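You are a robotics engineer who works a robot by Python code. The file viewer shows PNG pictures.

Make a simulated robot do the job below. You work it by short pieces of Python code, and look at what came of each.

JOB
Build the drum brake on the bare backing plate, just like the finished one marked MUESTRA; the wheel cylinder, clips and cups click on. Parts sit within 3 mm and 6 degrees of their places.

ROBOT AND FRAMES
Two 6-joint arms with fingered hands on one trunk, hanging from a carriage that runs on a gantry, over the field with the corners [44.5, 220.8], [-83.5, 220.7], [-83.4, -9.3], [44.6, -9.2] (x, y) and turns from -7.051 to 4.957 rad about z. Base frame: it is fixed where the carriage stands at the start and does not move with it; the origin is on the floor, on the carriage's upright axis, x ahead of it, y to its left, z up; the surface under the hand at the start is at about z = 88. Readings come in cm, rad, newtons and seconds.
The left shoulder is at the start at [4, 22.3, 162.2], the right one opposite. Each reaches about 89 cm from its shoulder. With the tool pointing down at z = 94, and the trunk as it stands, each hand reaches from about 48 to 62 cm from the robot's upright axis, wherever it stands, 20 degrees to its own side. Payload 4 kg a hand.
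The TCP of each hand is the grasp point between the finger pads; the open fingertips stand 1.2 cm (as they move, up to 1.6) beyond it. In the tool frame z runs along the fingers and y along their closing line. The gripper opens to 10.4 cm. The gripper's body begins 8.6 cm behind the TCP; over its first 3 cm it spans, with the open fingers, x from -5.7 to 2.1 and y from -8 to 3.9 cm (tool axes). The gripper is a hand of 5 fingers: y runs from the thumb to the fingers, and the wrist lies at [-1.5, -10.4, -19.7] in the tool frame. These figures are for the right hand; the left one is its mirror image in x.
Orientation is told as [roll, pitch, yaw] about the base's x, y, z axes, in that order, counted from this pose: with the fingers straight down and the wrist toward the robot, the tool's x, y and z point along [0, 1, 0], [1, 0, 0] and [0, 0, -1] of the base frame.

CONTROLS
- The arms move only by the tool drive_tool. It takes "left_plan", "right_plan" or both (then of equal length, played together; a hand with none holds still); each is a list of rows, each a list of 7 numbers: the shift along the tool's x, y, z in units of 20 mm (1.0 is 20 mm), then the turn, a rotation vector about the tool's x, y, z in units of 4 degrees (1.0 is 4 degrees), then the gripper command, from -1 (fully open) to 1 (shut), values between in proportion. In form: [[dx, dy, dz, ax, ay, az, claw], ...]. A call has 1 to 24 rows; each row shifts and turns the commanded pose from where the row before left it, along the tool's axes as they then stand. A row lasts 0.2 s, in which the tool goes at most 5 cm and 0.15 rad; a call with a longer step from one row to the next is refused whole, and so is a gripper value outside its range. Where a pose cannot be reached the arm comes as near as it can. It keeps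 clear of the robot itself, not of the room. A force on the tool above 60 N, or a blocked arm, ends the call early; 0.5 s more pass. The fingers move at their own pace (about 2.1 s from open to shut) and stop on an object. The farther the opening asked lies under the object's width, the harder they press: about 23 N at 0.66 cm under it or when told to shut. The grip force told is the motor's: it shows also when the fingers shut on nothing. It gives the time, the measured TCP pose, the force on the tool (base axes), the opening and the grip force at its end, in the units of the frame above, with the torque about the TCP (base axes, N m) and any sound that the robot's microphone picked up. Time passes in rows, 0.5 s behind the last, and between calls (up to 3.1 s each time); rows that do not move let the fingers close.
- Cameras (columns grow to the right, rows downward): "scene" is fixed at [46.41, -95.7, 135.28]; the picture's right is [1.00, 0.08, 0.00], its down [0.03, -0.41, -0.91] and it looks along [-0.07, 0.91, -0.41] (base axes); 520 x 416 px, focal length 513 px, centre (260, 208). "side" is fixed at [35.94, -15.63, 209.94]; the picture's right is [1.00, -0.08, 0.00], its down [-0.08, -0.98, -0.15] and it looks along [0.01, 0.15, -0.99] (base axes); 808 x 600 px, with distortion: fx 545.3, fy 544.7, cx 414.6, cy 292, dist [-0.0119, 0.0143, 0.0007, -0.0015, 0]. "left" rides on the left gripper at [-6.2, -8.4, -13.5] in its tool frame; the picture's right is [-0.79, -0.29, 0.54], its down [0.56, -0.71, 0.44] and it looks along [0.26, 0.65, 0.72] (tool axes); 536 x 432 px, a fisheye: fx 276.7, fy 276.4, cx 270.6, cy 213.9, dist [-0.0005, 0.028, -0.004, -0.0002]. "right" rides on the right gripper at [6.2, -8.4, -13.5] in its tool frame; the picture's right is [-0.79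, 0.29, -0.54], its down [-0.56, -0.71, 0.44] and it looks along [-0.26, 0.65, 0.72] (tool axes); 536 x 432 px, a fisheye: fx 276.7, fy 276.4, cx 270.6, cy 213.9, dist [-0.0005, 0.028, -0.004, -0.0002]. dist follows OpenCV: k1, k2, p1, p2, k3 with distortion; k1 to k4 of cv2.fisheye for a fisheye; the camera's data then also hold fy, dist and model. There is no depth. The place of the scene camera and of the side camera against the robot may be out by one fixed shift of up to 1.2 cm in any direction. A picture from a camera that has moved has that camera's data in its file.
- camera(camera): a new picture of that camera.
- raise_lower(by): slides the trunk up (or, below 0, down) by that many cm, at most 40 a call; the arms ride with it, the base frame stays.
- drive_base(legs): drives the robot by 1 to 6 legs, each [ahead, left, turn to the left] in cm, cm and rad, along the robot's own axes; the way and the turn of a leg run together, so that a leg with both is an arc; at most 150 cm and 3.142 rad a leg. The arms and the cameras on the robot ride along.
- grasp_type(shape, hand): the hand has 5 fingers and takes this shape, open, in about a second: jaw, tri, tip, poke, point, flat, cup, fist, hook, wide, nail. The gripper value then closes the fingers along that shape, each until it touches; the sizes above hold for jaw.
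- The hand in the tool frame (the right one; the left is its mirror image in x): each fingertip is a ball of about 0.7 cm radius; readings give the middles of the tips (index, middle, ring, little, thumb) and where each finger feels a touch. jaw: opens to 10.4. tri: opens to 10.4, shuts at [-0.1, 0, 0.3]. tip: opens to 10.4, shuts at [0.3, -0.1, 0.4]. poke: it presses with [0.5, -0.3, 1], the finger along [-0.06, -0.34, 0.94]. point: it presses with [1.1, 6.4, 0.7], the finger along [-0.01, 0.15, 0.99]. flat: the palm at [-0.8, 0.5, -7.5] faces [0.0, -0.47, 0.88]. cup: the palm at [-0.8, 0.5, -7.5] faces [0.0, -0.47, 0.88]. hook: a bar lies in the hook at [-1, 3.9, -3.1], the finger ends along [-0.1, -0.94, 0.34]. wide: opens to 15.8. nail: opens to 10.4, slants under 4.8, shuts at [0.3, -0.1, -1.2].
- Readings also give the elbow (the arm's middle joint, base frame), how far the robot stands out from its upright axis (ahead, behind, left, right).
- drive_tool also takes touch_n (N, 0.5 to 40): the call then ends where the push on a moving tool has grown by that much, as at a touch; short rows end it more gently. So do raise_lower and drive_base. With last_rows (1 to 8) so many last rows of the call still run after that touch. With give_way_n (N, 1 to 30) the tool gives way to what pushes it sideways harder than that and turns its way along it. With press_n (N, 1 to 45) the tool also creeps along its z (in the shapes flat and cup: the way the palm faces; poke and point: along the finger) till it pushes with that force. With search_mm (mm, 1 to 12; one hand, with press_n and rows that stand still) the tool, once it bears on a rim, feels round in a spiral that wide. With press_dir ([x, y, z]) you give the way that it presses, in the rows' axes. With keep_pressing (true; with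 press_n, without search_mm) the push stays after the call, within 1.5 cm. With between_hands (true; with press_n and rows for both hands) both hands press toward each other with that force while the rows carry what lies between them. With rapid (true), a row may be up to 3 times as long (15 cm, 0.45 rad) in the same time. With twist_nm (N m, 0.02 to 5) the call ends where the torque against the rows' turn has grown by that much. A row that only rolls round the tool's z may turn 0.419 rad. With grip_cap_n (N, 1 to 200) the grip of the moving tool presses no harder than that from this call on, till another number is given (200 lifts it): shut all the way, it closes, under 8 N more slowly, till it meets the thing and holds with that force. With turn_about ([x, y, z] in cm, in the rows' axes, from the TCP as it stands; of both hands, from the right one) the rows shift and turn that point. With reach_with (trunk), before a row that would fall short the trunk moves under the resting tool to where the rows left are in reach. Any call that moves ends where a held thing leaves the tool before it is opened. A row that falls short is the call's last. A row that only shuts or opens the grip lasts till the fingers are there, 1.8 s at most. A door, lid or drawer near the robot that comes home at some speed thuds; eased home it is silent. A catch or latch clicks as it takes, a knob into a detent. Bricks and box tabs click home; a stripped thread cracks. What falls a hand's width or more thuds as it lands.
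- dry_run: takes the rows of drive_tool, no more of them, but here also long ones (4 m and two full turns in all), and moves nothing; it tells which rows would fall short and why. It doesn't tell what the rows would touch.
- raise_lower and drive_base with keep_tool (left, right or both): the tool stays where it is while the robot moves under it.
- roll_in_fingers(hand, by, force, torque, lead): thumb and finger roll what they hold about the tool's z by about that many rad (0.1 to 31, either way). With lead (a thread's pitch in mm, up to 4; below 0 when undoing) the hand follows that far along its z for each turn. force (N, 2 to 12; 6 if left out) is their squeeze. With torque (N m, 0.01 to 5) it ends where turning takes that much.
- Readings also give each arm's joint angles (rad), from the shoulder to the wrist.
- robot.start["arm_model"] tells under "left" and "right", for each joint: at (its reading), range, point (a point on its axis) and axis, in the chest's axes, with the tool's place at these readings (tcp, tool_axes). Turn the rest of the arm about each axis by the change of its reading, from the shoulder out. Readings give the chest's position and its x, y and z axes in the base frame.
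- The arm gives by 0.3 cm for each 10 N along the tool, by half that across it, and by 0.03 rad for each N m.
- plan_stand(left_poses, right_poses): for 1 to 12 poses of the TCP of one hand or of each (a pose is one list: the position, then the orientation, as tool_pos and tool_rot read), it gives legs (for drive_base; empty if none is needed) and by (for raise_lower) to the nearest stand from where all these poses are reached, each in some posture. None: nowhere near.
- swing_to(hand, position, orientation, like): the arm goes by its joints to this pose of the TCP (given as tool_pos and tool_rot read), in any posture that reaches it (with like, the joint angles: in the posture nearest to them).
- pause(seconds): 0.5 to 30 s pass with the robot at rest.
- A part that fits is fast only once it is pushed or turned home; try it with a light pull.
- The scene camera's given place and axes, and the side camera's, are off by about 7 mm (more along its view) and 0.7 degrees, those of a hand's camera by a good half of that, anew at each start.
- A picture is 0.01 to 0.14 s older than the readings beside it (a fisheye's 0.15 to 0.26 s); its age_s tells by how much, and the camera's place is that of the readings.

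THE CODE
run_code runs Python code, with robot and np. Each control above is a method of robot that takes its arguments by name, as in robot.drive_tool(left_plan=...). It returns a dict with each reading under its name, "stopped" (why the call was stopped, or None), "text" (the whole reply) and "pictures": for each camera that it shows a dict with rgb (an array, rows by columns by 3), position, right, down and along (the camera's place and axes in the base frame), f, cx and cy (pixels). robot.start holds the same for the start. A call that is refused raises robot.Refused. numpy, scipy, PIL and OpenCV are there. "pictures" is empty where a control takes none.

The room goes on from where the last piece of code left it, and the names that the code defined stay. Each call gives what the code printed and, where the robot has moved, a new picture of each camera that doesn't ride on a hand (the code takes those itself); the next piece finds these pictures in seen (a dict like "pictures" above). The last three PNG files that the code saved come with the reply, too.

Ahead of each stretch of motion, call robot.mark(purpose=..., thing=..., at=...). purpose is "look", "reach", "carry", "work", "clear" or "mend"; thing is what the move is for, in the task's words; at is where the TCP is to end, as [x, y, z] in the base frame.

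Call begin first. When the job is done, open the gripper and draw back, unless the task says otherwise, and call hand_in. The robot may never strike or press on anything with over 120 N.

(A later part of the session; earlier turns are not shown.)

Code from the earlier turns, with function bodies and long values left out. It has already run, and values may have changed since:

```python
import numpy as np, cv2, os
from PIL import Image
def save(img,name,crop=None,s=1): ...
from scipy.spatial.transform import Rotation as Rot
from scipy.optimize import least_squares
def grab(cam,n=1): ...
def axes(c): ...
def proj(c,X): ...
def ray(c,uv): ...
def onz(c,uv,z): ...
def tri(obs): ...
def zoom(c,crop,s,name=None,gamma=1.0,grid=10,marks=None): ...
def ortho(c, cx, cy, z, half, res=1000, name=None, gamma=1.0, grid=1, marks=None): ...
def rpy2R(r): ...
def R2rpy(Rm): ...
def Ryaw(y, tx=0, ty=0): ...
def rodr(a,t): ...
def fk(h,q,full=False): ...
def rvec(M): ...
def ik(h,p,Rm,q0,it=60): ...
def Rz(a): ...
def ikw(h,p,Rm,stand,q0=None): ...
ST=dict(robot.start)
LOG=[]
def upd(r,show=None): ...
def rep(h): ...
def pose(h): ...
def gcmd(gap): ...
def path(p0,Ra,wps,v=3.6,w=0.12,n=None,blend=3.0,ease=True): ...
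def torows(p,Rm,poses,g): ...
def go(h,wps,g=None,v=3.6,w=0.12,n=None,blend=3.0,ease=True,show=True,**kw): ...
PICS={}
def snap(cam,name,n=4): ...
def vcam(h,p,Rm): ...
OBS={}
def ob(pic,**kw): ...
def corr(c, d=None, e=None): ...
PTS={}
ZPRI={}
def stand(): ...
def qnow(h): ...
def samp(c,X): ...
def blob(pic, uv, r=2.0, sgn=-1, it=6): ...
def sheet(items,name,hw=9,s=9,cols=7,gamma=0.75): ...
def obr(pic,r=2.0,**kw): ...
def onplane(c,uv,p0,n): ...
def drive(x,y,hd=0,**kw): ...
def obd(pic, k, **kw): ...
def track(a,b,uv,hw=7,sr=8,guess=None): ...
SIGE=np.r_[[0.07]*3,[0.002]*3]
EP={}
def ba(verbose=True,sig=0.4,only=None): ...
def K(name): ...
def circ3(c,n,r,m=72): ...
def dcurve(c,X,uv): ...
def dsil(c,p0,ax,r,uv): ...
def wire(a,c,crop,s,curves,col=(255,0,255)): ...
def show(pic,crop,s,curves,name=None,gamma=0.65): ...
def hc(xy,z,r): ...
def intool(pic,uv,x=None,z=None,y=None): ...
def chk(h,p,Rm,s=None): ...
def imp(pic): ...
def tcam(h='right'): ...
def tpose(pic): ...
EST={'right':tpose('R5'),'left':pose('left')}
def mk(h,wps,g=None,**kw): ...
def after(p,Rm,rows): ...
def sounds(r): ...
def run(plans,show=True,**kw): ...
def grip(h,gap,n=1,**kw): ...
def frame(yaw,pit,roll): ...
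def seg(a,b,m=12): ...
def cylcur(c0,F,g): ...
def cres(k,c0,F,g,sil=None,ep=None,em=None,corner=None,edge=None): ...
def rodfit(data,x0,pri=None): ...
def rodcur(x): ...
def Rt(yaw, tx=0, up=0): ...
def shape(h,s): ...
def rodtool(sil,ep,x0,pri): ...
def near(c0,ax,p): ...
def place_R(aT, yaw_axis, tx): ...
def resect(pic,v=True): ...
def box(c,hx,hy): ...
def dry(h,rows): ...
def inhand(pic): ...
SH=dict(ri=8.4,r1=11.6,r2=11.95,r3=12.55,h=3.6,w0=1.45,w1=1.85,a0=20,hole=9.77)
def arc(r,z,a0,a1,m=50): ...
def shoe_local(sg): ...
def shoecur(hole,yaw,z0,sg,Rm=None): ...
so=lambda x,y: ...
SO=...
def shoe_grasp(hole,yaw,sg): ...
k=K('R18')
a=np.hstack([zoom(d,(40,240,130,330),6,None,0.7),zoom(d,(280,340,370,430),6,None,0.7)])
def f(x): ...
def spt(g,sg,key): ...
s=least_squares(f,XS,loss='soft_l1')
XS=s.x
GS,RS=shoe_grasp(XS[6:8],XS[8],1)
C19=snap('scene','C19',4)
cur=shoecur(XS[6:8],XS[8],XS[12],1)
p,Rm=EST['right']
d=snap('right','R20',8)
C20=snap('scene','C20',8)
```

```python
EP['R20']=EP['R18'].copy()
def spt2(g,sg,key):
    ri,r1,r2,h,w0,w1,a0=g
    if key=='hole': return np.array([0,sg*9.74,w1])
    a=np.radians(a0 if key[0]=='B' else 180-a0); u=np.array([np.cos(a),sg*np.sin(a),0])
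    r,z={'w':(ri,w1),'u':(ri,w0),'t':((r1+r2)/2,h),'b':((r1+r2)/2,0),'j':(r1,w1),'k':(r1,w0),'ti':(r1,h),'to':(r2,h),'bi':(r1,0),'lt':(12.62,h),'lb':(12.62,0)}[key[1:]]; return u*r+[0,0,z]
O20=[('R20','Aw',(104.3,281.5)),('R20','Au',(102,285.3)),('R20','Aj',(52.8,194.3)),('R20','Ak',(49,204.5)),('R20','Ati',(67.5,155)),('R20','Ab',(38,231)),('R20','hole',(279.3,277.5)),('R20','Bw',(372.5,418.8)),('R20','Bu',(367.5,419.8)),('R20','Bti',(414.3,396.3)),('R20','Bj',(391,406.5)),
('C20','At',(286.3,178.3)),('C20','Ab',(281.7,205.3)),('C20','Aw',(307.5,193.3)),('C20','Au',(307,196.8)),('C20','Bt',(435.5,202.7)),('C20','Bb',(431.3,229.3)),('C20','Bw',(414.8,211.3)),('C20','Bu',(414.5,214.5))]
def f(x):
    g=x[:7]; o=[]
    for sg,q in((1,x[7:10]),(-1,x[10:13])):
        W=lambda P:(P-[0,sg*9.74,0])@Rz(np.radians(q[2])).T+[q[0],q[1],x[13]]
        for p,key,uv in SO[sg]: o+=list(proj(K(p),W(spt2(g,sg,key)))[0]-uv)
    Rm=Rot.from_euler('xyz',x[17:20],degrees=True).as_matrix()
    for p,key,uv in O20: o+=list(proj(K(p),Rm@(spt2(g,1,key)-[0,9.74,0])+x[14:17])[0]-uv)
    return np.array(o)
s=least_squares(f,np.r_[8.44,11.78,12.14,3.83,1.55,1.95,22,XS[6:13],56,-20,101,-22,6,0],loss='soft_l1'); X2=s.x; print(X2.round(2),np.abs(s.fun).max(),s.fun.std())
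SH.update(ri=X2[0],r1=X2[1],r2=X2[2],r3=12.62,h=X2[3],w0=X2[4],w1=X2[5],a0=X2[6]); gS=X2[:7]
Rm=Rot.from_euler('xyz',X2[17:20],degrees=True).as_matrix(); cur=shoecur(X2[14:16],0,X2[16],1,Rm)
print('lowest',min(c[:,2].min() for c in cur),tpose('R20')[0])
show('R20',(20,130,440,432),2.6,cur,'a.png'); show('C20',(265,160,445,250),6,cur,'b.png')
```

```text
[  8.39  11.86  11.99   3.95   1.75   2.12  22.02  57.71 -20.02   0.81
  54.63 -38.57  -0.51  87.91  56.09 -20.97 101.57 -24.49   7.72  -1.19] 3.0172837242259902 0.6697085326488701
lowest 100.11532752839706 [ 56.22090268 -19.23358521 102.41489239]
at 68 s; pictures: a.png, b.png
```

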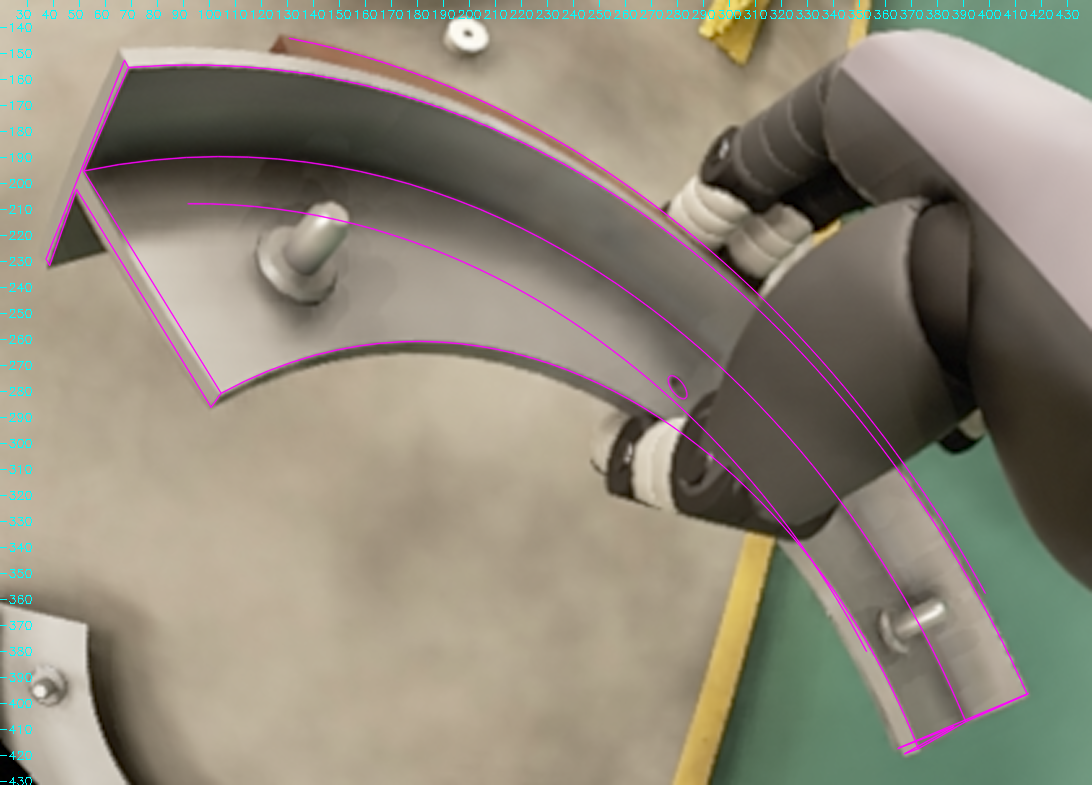

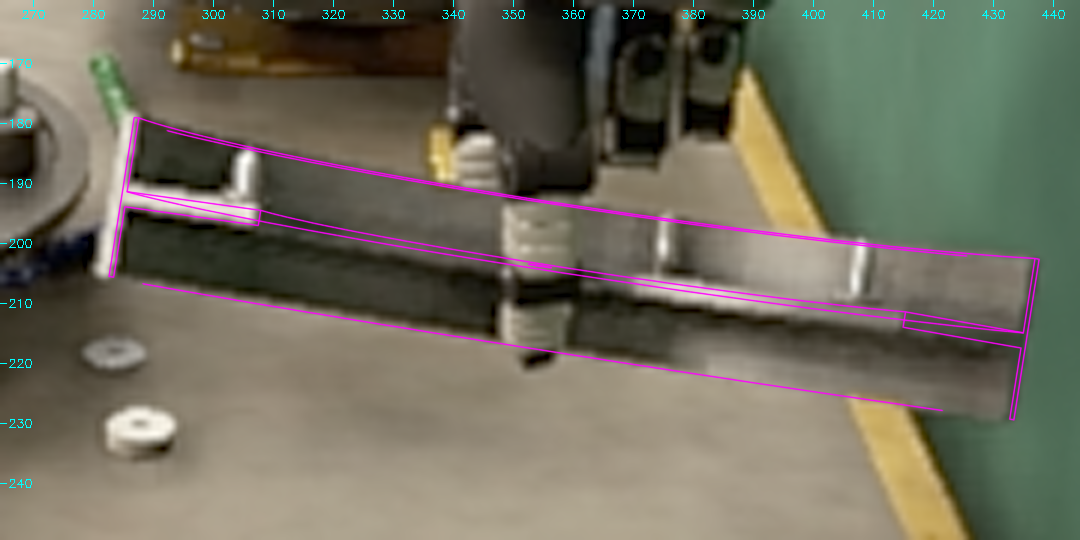

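```python
tp,tR=tpose('R20'); EST['right']=(tp,tR)
Rold=Rot.from_euler('xyz',X2[17:20],degrees=True).as_matrix(); Rnew=Rot.from_euler('xyz',[-10.5,0,0.3],degrees=True).as_matrix(); Q=Rnew@Rold.T
o_new=np.array([56.0,-20.6,0]); cur=shoecur(o_new,0,0,1,Rnew); o_new[2]=88.0-min(c[:,2].min() for c in cur)
Tp=o_new+Q@(tp-X2[14:17]); TR=Q@tR
print(Tp,np.degrees(R2rpy(TR)),'thumb tip bottom',(Tp+TR@[-.05,-2.08,.34])[2]-.78,chk('right',Tp,TR))
robot.mark(purpose='mend',thing='red-lined brake shoe',at=Tp.round(1).tolist())
rows=mk('right',[(Tp+[0,0,0.9],TR)],v=1.8,w=0.05,g=gcmd(2.25))
if dry('right',rows):
    run({'right':rows}); print(ST['right_fingertips'])
    r=go('right',[(Tp+[0,0,-0.4],TR)],v=0.2,ease=False,touch_n=3.5)
d=snap('right','R21',4); C21=snap('scene','C21',4)
zoom(d,(20,130,440,432),2.6,'a.png',0.65,grid=20); zoom(C21,(265,230,445,320),6,'b.png',0.6)
```

```text
[ 55.96774889 -19.11913455  89.77060272] [ -7.99451296 -13.53216651  91.98247675] thumb tip bottom 88.18331326545598 (True, np.float64(0.61), [0.2, 0.29, 0.99, 1.21, -1.39, -2.06])
  > right_touch: [[0.68, 1.49, 0.16], [-0.92, 1.53, 0.12], -, -, [-0.02, -2.3, -1.7]]
  > right joints allow a turn about the tool's z of: [4.712, -1.222]
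right t 70.1 pos [55.67, -19.1, 90.65] rpy [ -7.7 -13.7  91.8] F [0.0, 0.1, -5.1] gap 2.77 grip 18.4 q [ 0.16  0.3   0.    1.07  1.22 -1.41 -2.01]
   read - aim [-0.3   0.02 -0.02  0.15  0.31 -0.06] T [0.07, -0.02, 0.0]
[[0.7, 1.96, 0.43], [-1.0, 1.85, 0.36], [-2.68, -0.52, -6.49], [-4.3, -0.69, -7.11], [0.04, -1.75, 0.03]]
STOPPED: stopped in row 7 (right hand): the force on the tool changed by as much as was asked; the commanded pose now lies on the row's line, as far along as the tool got
  > right_touch: [[0.62, 1.43, 0.21], [-0.97, 1.39, 0.01], -, -, [-0.07, -2.27, -1.81]]
  > right joints allow a turn about the tool's z of: [4.712, -1.222]
  > stopped in row 7 (right hand): the force on the tool changed by as much as was asked; the commanded pose now lies on the row's line, as far along as the tool got
right t 72.3 pos [55.71, -18.89, 89.55] rpy [ -7.7 -13.6  91.8] F [-0.3, -0.5, -5.7] gap 2.77 grip 18.8 q [ 0.19  0.29  0.    1.    1.21 -1.39 -2.05]
   read - aim [-0.26  0.23  0.18  0.04  0.31 -0.06] T [0.08, 0.0, 0.0]
at 72 s; pictures: scene, side, a.png, b.png
```

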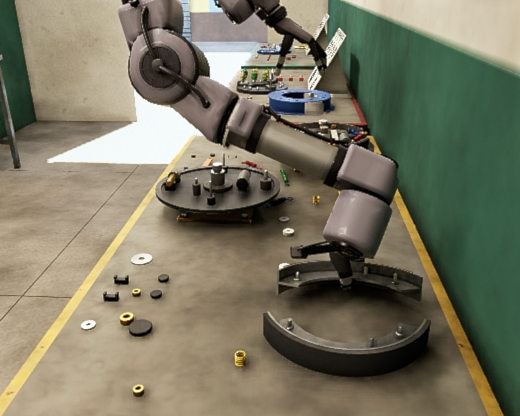

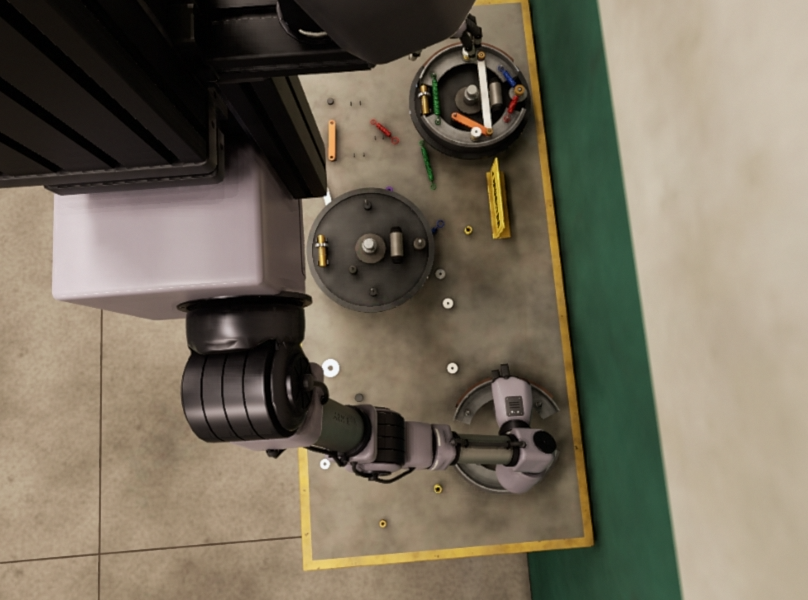

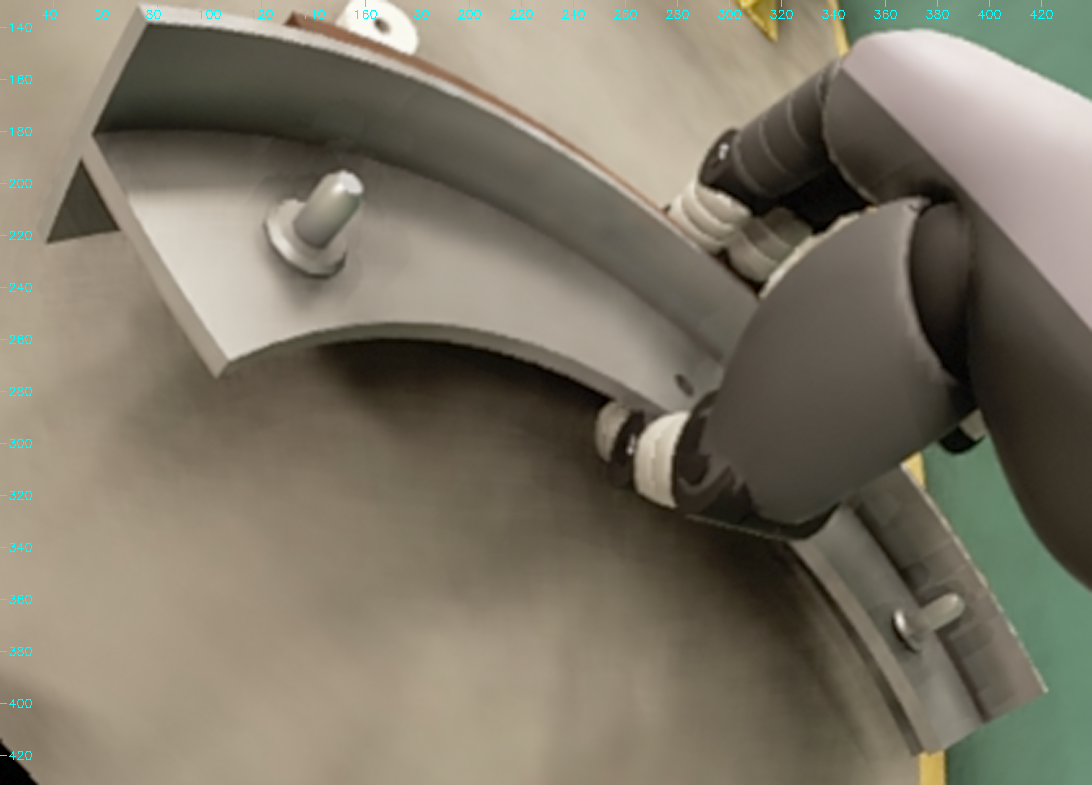

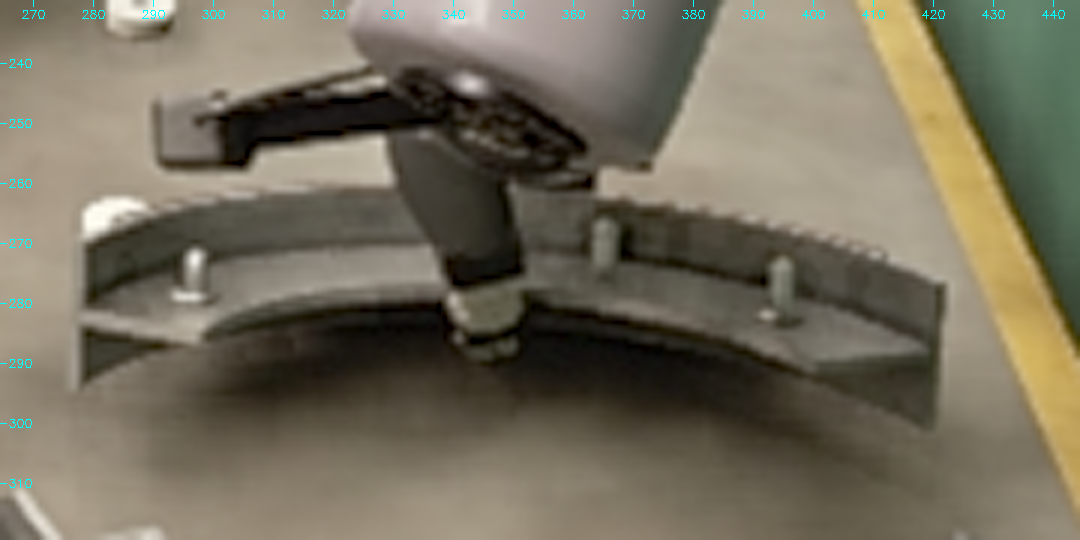

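```python
p,Rm=EST['right']
robot.mark(purpose='mend',thing='red-lined brake shoe',at=[56.0,-19.4,90.3])
rows=[]; 
g1=[gcmd(x) for x in(2.7,3.0,3.3,3.6,3.9,4.2,4.5)]
ps=[(p+[0,0,0.025*i],Rm) for i in range(1,8)]
rows+=torows(p,Rm,ps,g1)
ps2=path(*ps[-1],[((55.9,-19.4,90.4),Ryaw(90.5))],n=6)
rows+=torows(*ps[-1],ps2,[gcmd(x) for x in(5.0,5.5,6,6,6,6)])
run({'right':rows}); print(ST['right_fingertips'])
d=snap('right','R22',8); C22=snap('scene','C22',6)
k=K('R22'); names=['cupA','cupB','washA','blueBig']
sheet([('R22',n,proj(k,PTS[n])[0]) for n in names],'c.png',hw=11,s=9,cols=4)
zoom(d,(20,150,440,432),2.6,'a.png',0.65,grid=20); zoom(C22,(265,230,445,320),6,'b.png',0.6)
```

```text
> right joints allow a turn about the tool's z of: [2.967, -1.396]
right t 75.8 pos [56.05, -19.44, 90.63] rpy [-0.2 -0.2 90.5] F [0.2, -0.1, 0.4] gap 6.02 grip 0.0 q [ 0.17  0.2   0.    1.17  0.86 -1.44 -1.78]
   read - aim [ 0.15 -0.04  0.23  0.17 -0.17  0.03] T [0.0, -0.01, 0.02]
[[0.93, 3.73, 0.39], [-1.03, 3.64, 0.39], [-2.59, -0.69, -5.49], [-4.26, -0.98, -6.2], [-0.05, -3.82, 0.3]]
at 76 s; pictures: scene, side, c.png, a.png, b.png
```

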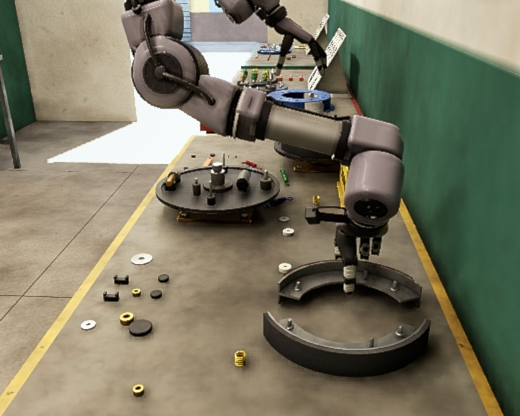

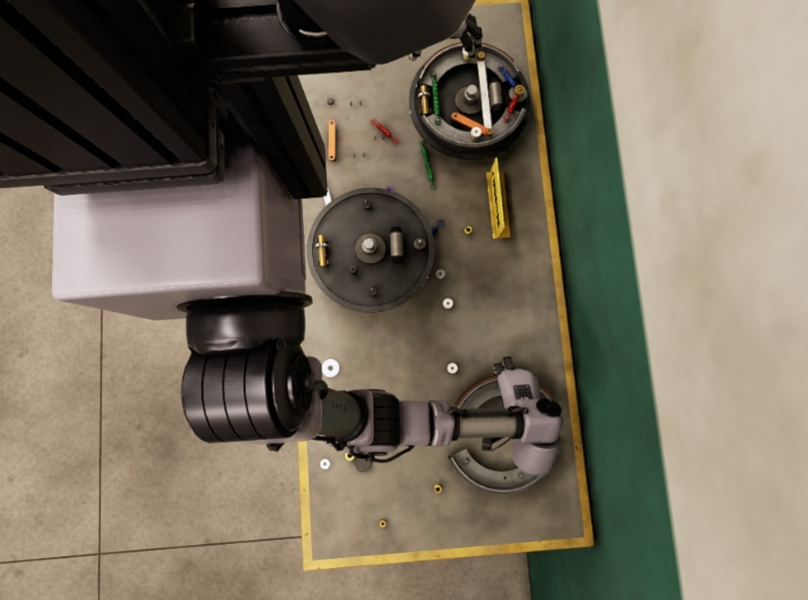

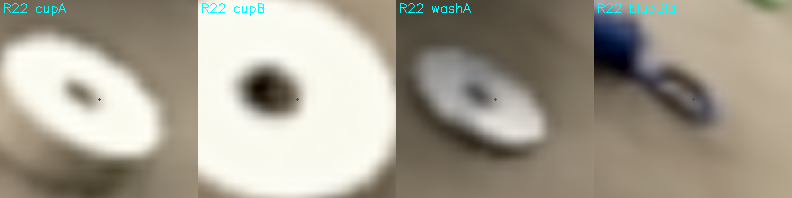

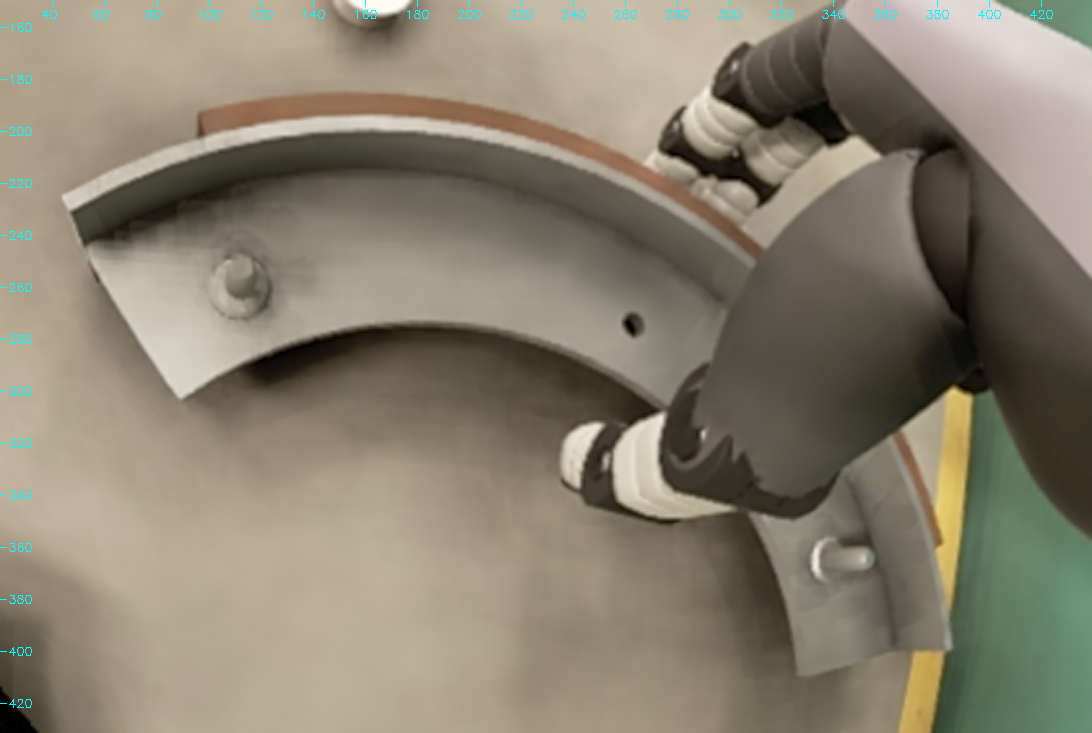

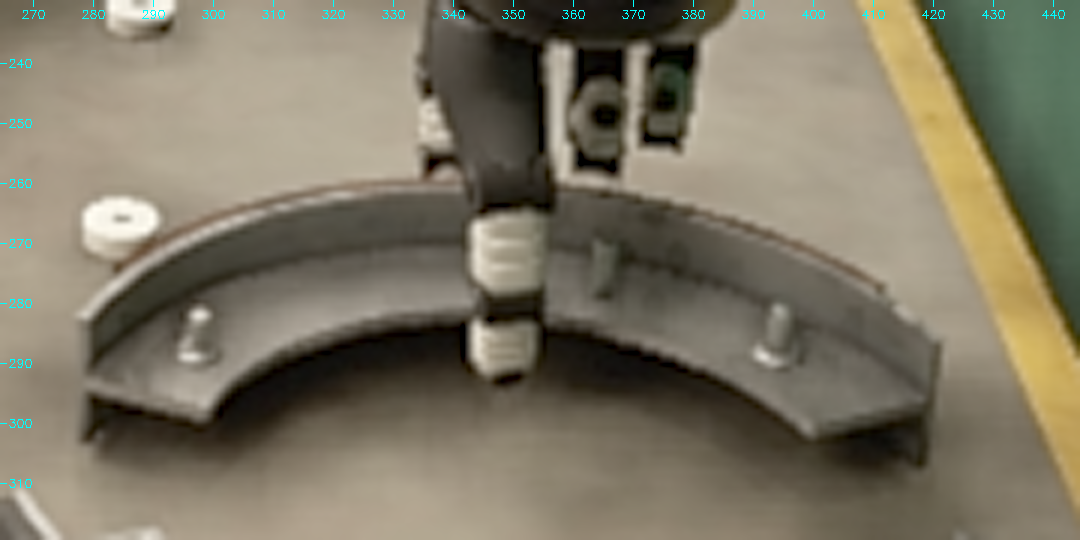

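```python
obd('R22',k,cupA=(-19,-6),cupB=(-28,-8),washA=(-15,-4),blueBig=(-9,-5)); resect('R22')
O22=[('R22','Aw',(89.5,302.8)),('R22','Aj',(53,244)),('R22','Ati',(47.5,231)),('R22','Ato',(43.3,225)),('R22','hole',(262.8,274)),('R22','Bw',(328.7,409.7)),('R22','Bj',(363.5,400)),('R22','Bti',(383,399.3)),
('C22','At',(278.7,282.3)),('C22','Ab',(279,303)),('C22','Aw',(299.7,297.7)),('C22','Bt',(420.7,286.7)),('C22','Bb',(417.7,307)),('C22','Bw',(400,301))]
O20b=O20+[('R20','Ato',(66.3,148))]
def f(x):
    g=x[:7]; o=[]
    for sg,q,OO in((1,x[7:10],SO[1]),(-1,x[10:13],SO[-1]),(1,x[20:23],O22)):
        W=lambda P:(P-[0,sg*9.74,0])@Rz(np.radians(q[2])).T+[q[0],q[1],x[13]]
        for p,key,uv in OO: o+=list(proj(K(p),W(spt2(g,sg,key)))[0]-uv)
    Rm=Rot.from_euler('xyz',x[17:20],degrees=True).as_matrix()
    for p,key,uv in O20b: o+=list(proj(corr(K(p),np.zeros(6),x[23:29]) if p=='R20' else K(p),Rm@(spt2(g,1,key)-[0,9.74,0])+x[14:17])[0]-uv)
    return np.r_[o,x[23:29]/SIGE*0.4]
s=least_squares(f,np.r_[X2,55.7,-19.9,1,np.zeros(6)],loss='soft_l1'); X3=s.x; print(X3.round(2),np.abs(s.fun).max(),s.fun.std()); gS=X3[:7]
SH.update(ri=gS[0],r1=gS[1],r2=gS[2],h=gS[3],w0=gS[4],w1=gS[5],a0=gS[6])
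def shoefit(OO,sg,x0,extra=None,v=True):
    def f(x):
        Rm=Rot.from_euler('xyz',x[3:6],degrees=True).as_matrix()
        o=np.concatenate([proj(K(p),Rm@(spt2(gS,sg,key)-[0,sg*9.74,0])+x[:3])[0]-uv for p,key,uv in OO])
        return o if extra is None else np.r_[o,extra(x,Rm)]
    s=least_squares(f,x0,loss='soft_l1')
    if v: print('shoe',s.x.round(2),'res',np.abs(s.fun).max().round(1),s.fun.std().round(2))
    return s.x,Rot.from_euler('xyz',s.x[3:6],degrees=True).as_matrix()
x,Rs=shoefit([o for o in O22 if o[0]=='R22'],1,[55.7,-19.9,88,0,0,1]); tp,tR=tpose('R22'); print(tp,imp('R22')[0])
wm=np.array([0,gS[0]-9.74,(gS[4]+gS[5])/2]); print('web edge middle in tool',tR.T@(x[:3]+Rs@wm-tp), tR.T@(np.r_[X3[20:22],X3[13]]+Rz(np.radians(X3[22]))@wm-tp))
show('R22',(20,150,440,432),2.6,shoecur(X3[20:22],X3[22],X3[13],1),'a.png')
```

```text
R22 [0.17 0.04 0.06] [-0.03  0.09 -0.02] {'cupA': 0.2, 'washA': 0.1, 'blueBig': 0.3, 'cupB': 0.3}
[ 8.3900e+00  1.1800e+01  1.2090e+01  3.9500e+00  1.7200e+00  2.1100e+00
  2.2020e+01  5.7720e+01 -2.0020e+01  8.2000e-01  5.4640e+01 -3.8570e+01
 -5.1000e-01  8.7910e+01  5.5950e+01 -2.0940e+01  1.0159e+02 -2.4600e+01
  8.0500e+00 -1.0800e+00  5.5830e+01 -1.9860e+01  6.3000e-01 -8.0000e-02
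 -7.0000e-02  1.0000e-02  0.0000e+00 -0.0000e+00  0.0000e+00] 2.943668423918723 0.6087781863575475
shoe [ 55.83 -19.83  87.9    0.4   -0.63   0.47] res 0.9 0.53
[ 56.07700288 -19.54260148  90.51077206] [ 55.88024301 -19.6054197   90.46385677]
web edge middle in tool [ 0.27031368 -1.65084081  0.69640266] [ 0.24301584 -1.66155901  0.68525959]
at 76 s; pictures: a.png
```

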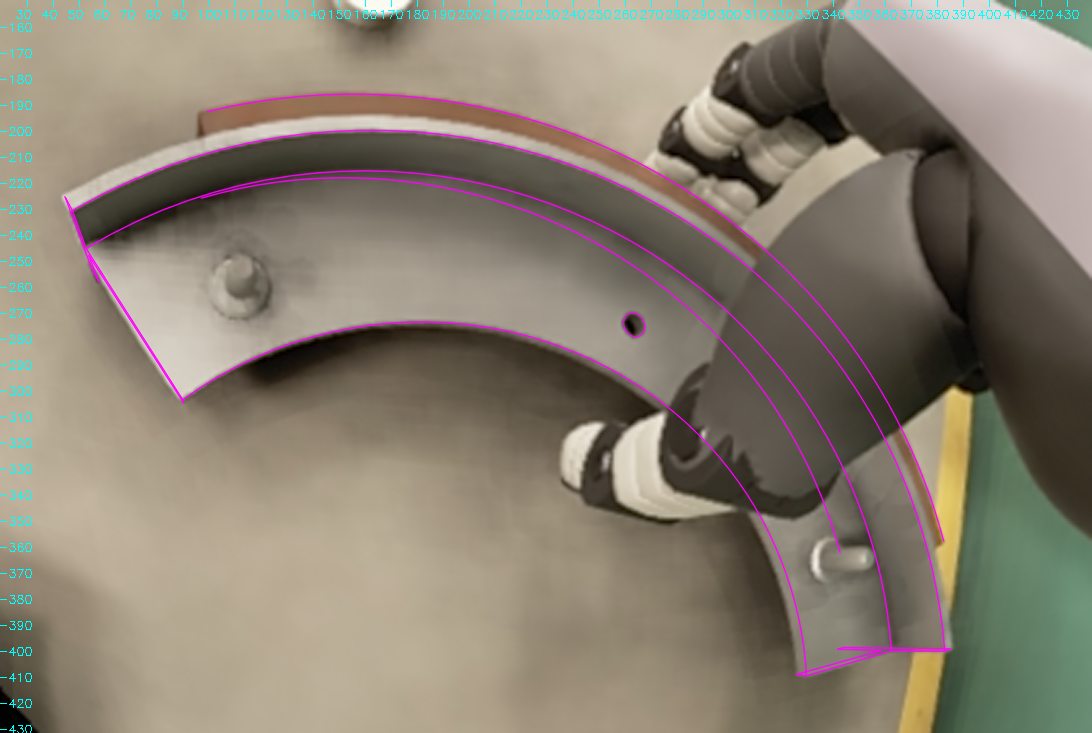

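```python
EST['right']=(tp,tR)
RS=Ryaw(90+X3[22]); edge=np.r_[X3[20:22],X3[13]]+Rz(np.radians(X3[22]))@wm
GS=edge-RS@np.array([0.05,-2.14,0.35]); print(GS)
robot.mark(purpose='mend',thing='red-lined brake shoe',at=GS.round(1).tolist())
go('right',[(GS,RS)],n=3,g=gcmd(5.2),show=False)
r=grip('right',2.0,grip_cap_n=20); print(ST['right_fingertips'])
d=snap('right','R23',3)
p,Rm=EST['right']
robot.mark(purpose='carry',thing='red-lined brake shoe',at=[29.4,23.4,95.0])
go('right',[(p+[0,0,1.2],Rm)],n=4); print(ST['right_fingertips'])
d2=snap('right','R24',3); C24=snap('scene','C24',4)
a=np.vstack([zoom(d,(20,150,440,432),2,None,0.65,grid=20),zoom(d2,(20,150,440,432),2,None,0.65,grid=20)]); Image.fromarray(a).save('a.png'); zoom(C24,(265,230,445,320),6,'b.png',0.6)
```

```text
[ 55.87314506 -19.06387951  90.17153355]
  > right joints allow a turn about the tool's z of: [2.793, -1.396]
  > right_mean force: [-0.07, -0.19, 0.38]
  > right_touch: [[0.66, 1.98, 0.4], [-0.94, 2.02, 0.38], -, -, [0.01, -2.2, 0.27]]
  > right joints allow a turn about the tool's z of: [2.793, -1.396]
right t 78.7 pos [55.6, -18.92, 90.12] rpy [ 0.4 -0.1 91. ] F [-0.4, -1.0, -0.7] gap 3.44 grip 20.2 q [ 0.17  0.19  0.    1.16  0.84 -1.44 -1.78]
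   read - aim [-0.27  0.14 -0.05  0.05  0.4   0.42] T [-0.02, -0.01, 0.01]
[[0.8, 2.52, 0.33], [-1.06, 2.41, 0.35], [-2.68, -0.53, -6.49], [-4.24, -0.78, -7.03], [0.02, -2.63, 0.35]]
  > right_touch: [[0.71, 2.04, 0.39], [-0.95, 1.96, 0.41], -, -, [0.01, -2.19, 0.25]]
  > right joints allow a turn about the tool's z of: [2.618, -1.396]
right t 80.7 pos [55.77, -19.14, 91.38] rpy [ 0.2  0.1 91. ] F [0.3, -1.0, -5.5] gap 3.4 grip 20.2 q [ 0.16  0.2   0.    1.22  0.84 -1.48 -1.75]
   read - aim [-0.1  -0.08  0.01 -0.06  0.23  0.36] T [0.08, 0.01, 0.01]
[[0.8, 2.52, 0.33], [-1.06, 2.41, 0.35], [-2.68, -0.53, -6.49], [-4.24, -0.78, -7.03], [0.02, -2.63, 0.35]]
at 81 s; pictures: scene, side, a.png, b.png
```

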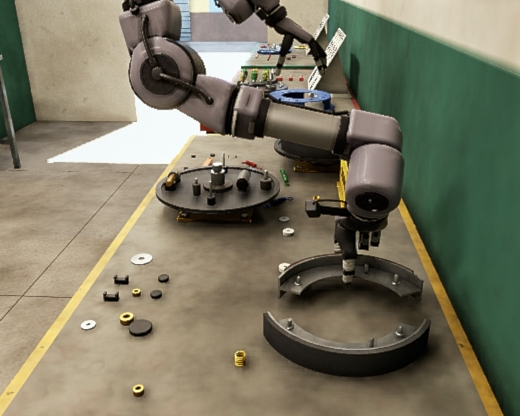

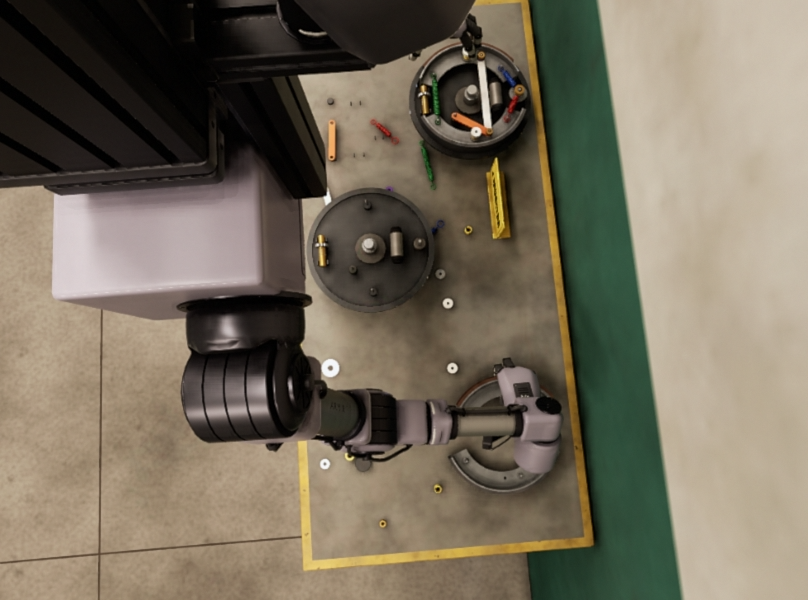

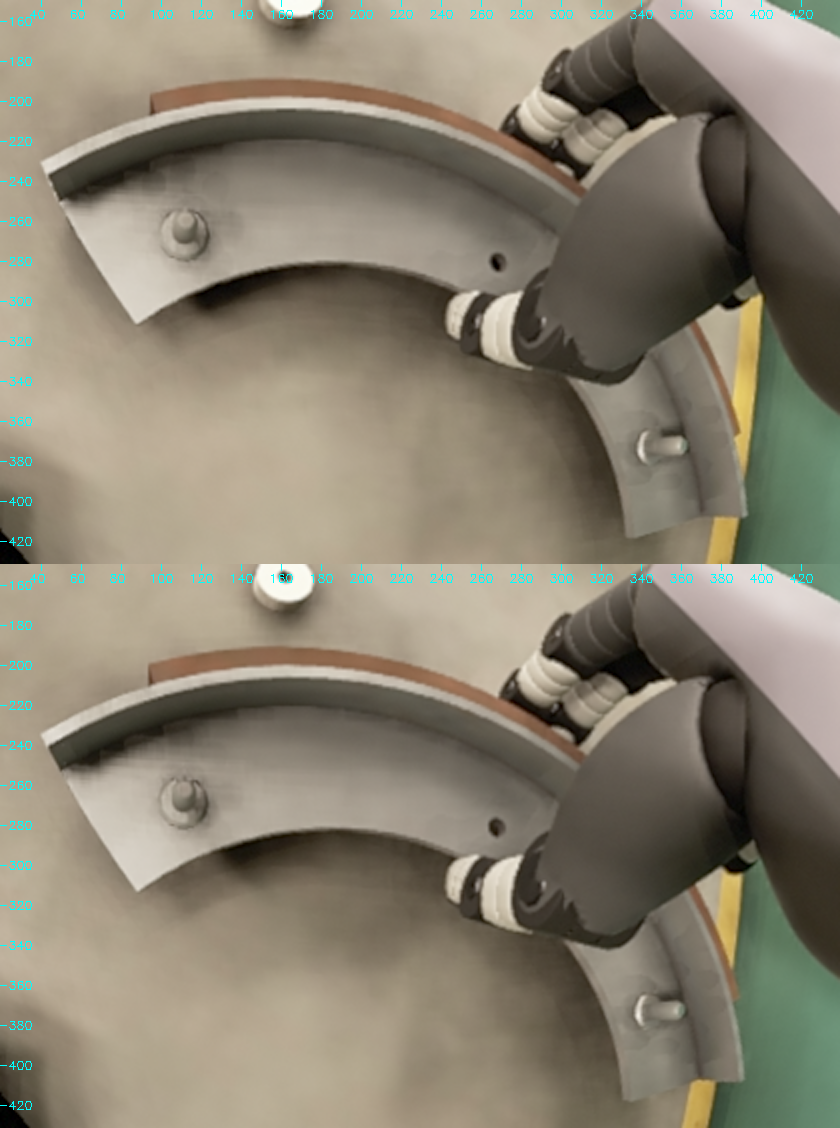

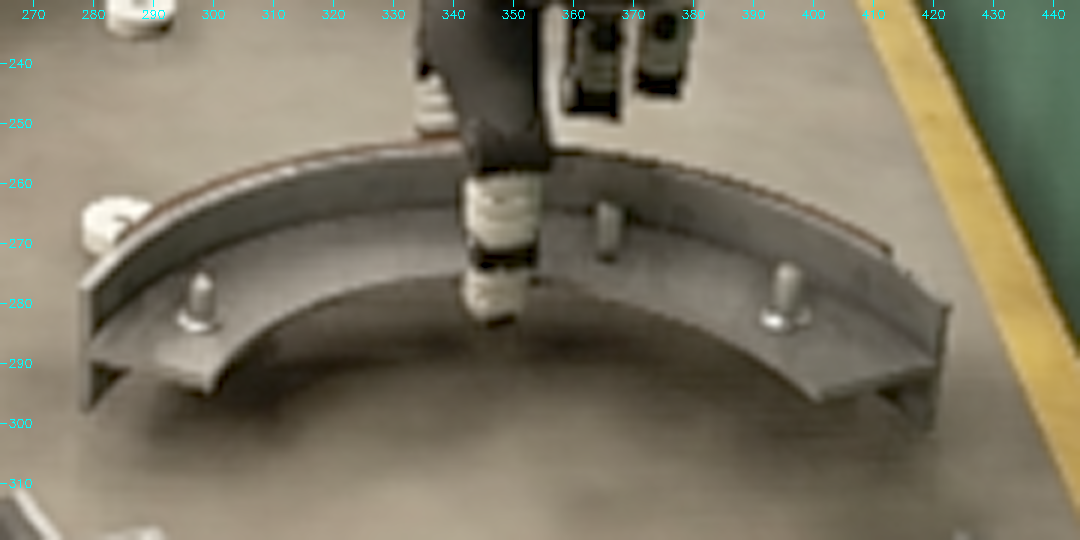

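```python
p,Rm=EST['right']
go('right',[(p+[0,0,11.3],Ryaw(90))],v=1.9)
p=np.array(ST['right_tool_pos']); s=stand()
drive(s[0]+29.5-p[0],s[1]+23.3-p[1]); rep('right'); sounds(LOG[-1]); EST['right']=pose('right')
d=snap('right','R25',8); C25=snap('scene','C25',8); S25=snap('side','S25',6)
k=K('R25'); names=['spindle','anchor','pinR','pinL','post','levA','strA','redBig','redSm','grB','grA','s_cupR','s_spindle','s_cupL']
sheet([('R25',n,proj(k,PTS[n])[0]) for n in names],'c.png',hw=11,s=9,cols=5)
zoom(d,(0,0,536,432),2,'a.png',0.65,grid=20); zoom(C25,(160,110,290,200),8,'b.png',0.6)
```

```text
> right_touch: [[0.71, 2.04, 0.44], [-0.87, 2.02, 0.4], -, -, [0.02, -2.17, 0.29]]
  > right joints allow a turn about the tool's z of: [1.92, -0.349]
right t 82.8 pos [55.6, -19.0, 102.63] rpy [ 0.3  0.2 90.5] F [1.3, -0.6, -6.1] gap 3.41 grip 19.4 q [ 0.06  0.28  0.    1.7   0.93 -1.7  -1.44]
   read - aim [-0.27  0.06 -0.04 -0.17  0.34  0.53] T [0.09, -0.01, -0.01]
stand [ -9.81  49.5  156.29   0.2 ]
right t 85.8 pos [29.24, 23.48, 102.61] rpy [ 0.4  0.2 90.6] F [1.2, -0.2, -6.0] gap 3.35 grip 20.1 q [ 0.06  0.28  0.    1.7   0.93 -1.7  -1.44]
  > right_touch: [[0.75, 2.11, 0.33], [-0.9, 1.94, 0.35], -, -, [0.01, -2.26, 0.3]]
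at 86 s; pictures: scene, side, c.png, a.png, b.png
```

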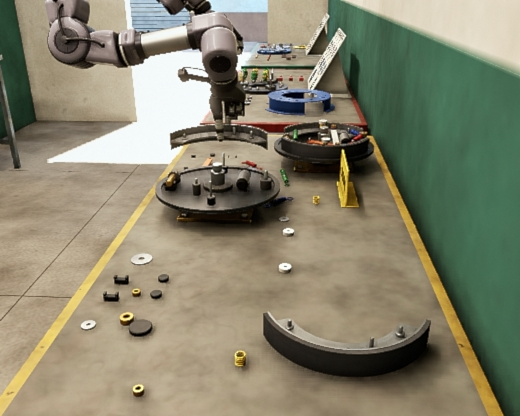

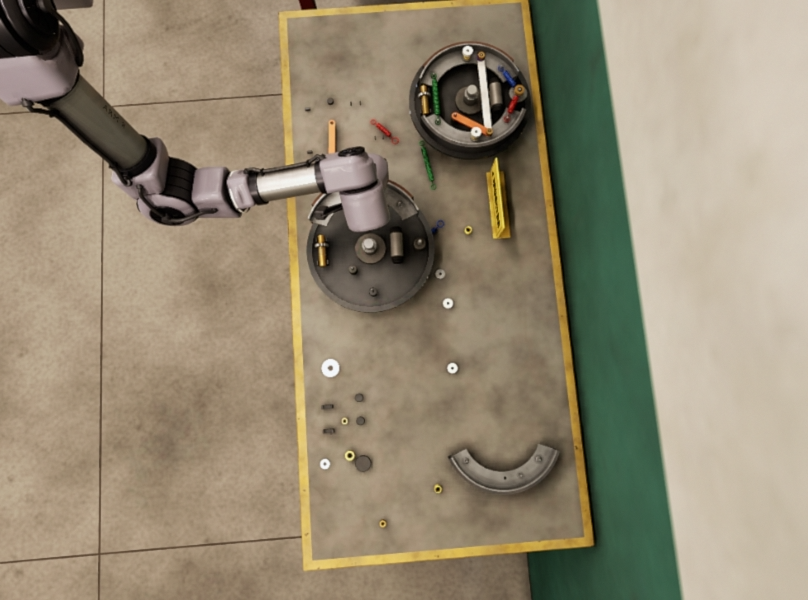

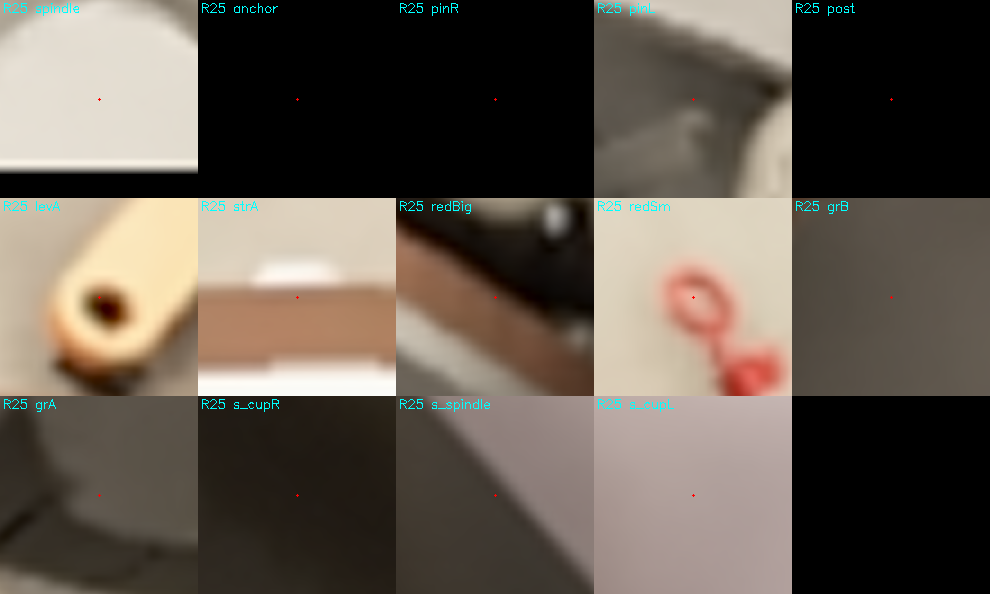

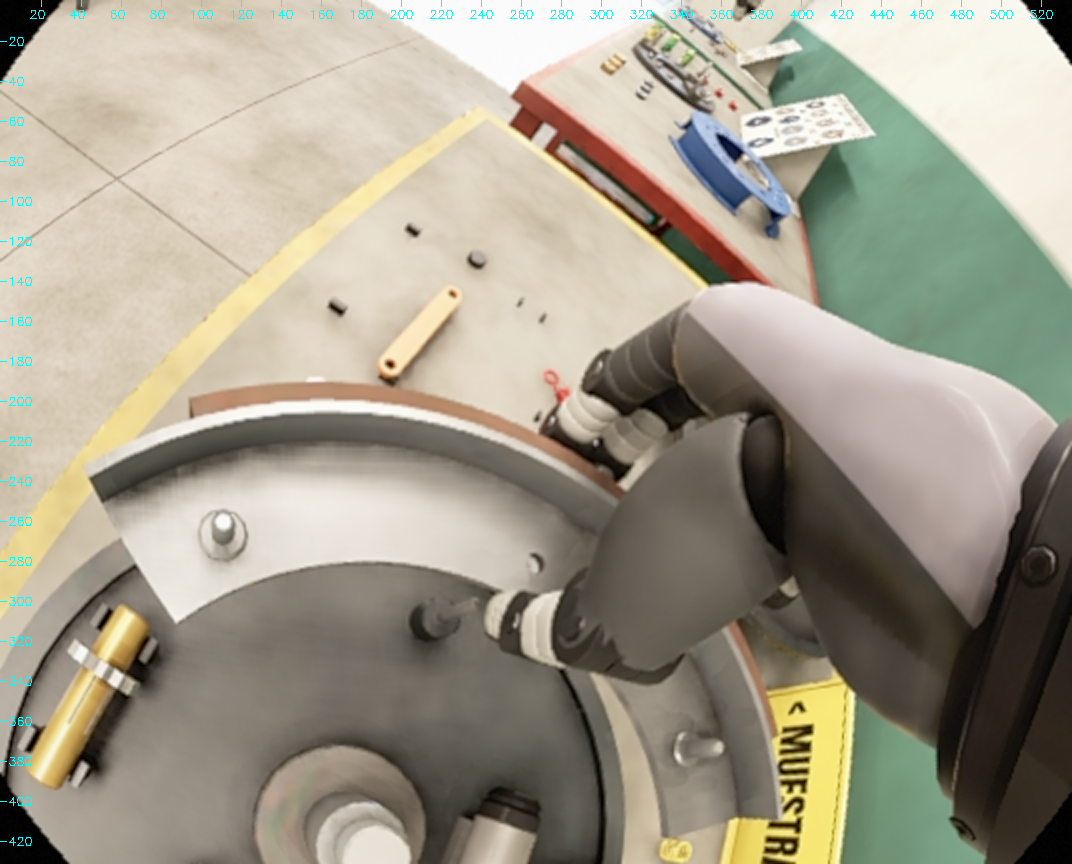

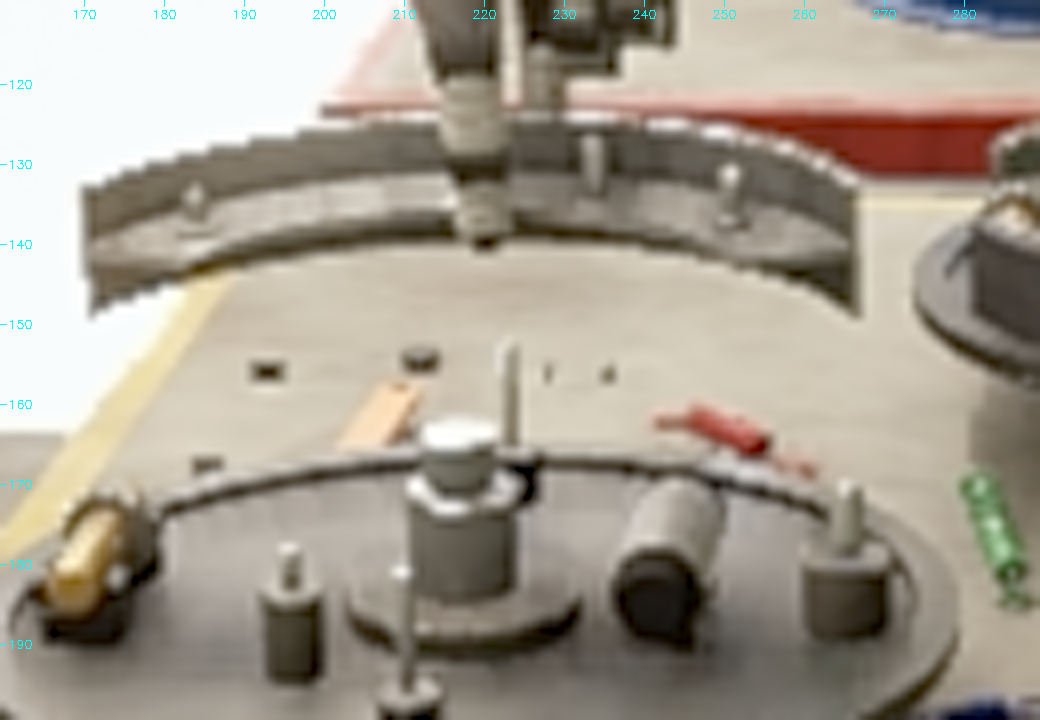

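```python
a=np.hstack([zoom(d,(195,265,285,330),7,None,0.5),zoom(d,(150,390,220,432+23),7,None,0.9)[:455] if False else np.zeros((455,1,3),np.uint8)])
b=np.hstack([zoom(d,(30,220,110,320),5,None,0.8),zoom(d,(318,350,400,432),6,None,0.6)[:492] if False else cv2.copyMakeBorder(zoom(d,(318,350,400,432),6,None,0.6),0,8,0,0,0)])
Image.fromarray(a).save('a.png'); Image.fromarray(b).save('b.png')
PC=(PTS['pinL'][:2]+PTS['pinR'][:2])/2; print(PC, PTS['spindle'],PTS['anchor'])
def platecur():
    c=[hc(PC,93.38,14.0),hc(PC,93.38,12.85),hc(PC,93.55,3.4),hc(PC,96.7,1.55),hc(PC,98.34,1.08),hc(PTS['anchor'],95.0,1.3),hc(PTS['post'],95.35,.82)]
    for n in('pinL','pinR'): c+=[hc(PTS[n],94.4,.82),np.array([PTS[n],np.r_[PTS[n][:2],94.4]])]
    return c+[box((PC[0]-10.41+sx*1.03,PC[1]+sy*2.5,94.93),.15,.5) for sx in(-1,1) for sy in(-1,1)]
show('R25',(0,255,330,432),3.3,platecur(),'c.png',0.55)
```

```text
[29.4981177  12.77330851] [29.51294167 12.75504053 98.34471046] [40.3093367  12.81567635 97.15818706]
at 86 s; pictures: a.png, b.png, c.png
```

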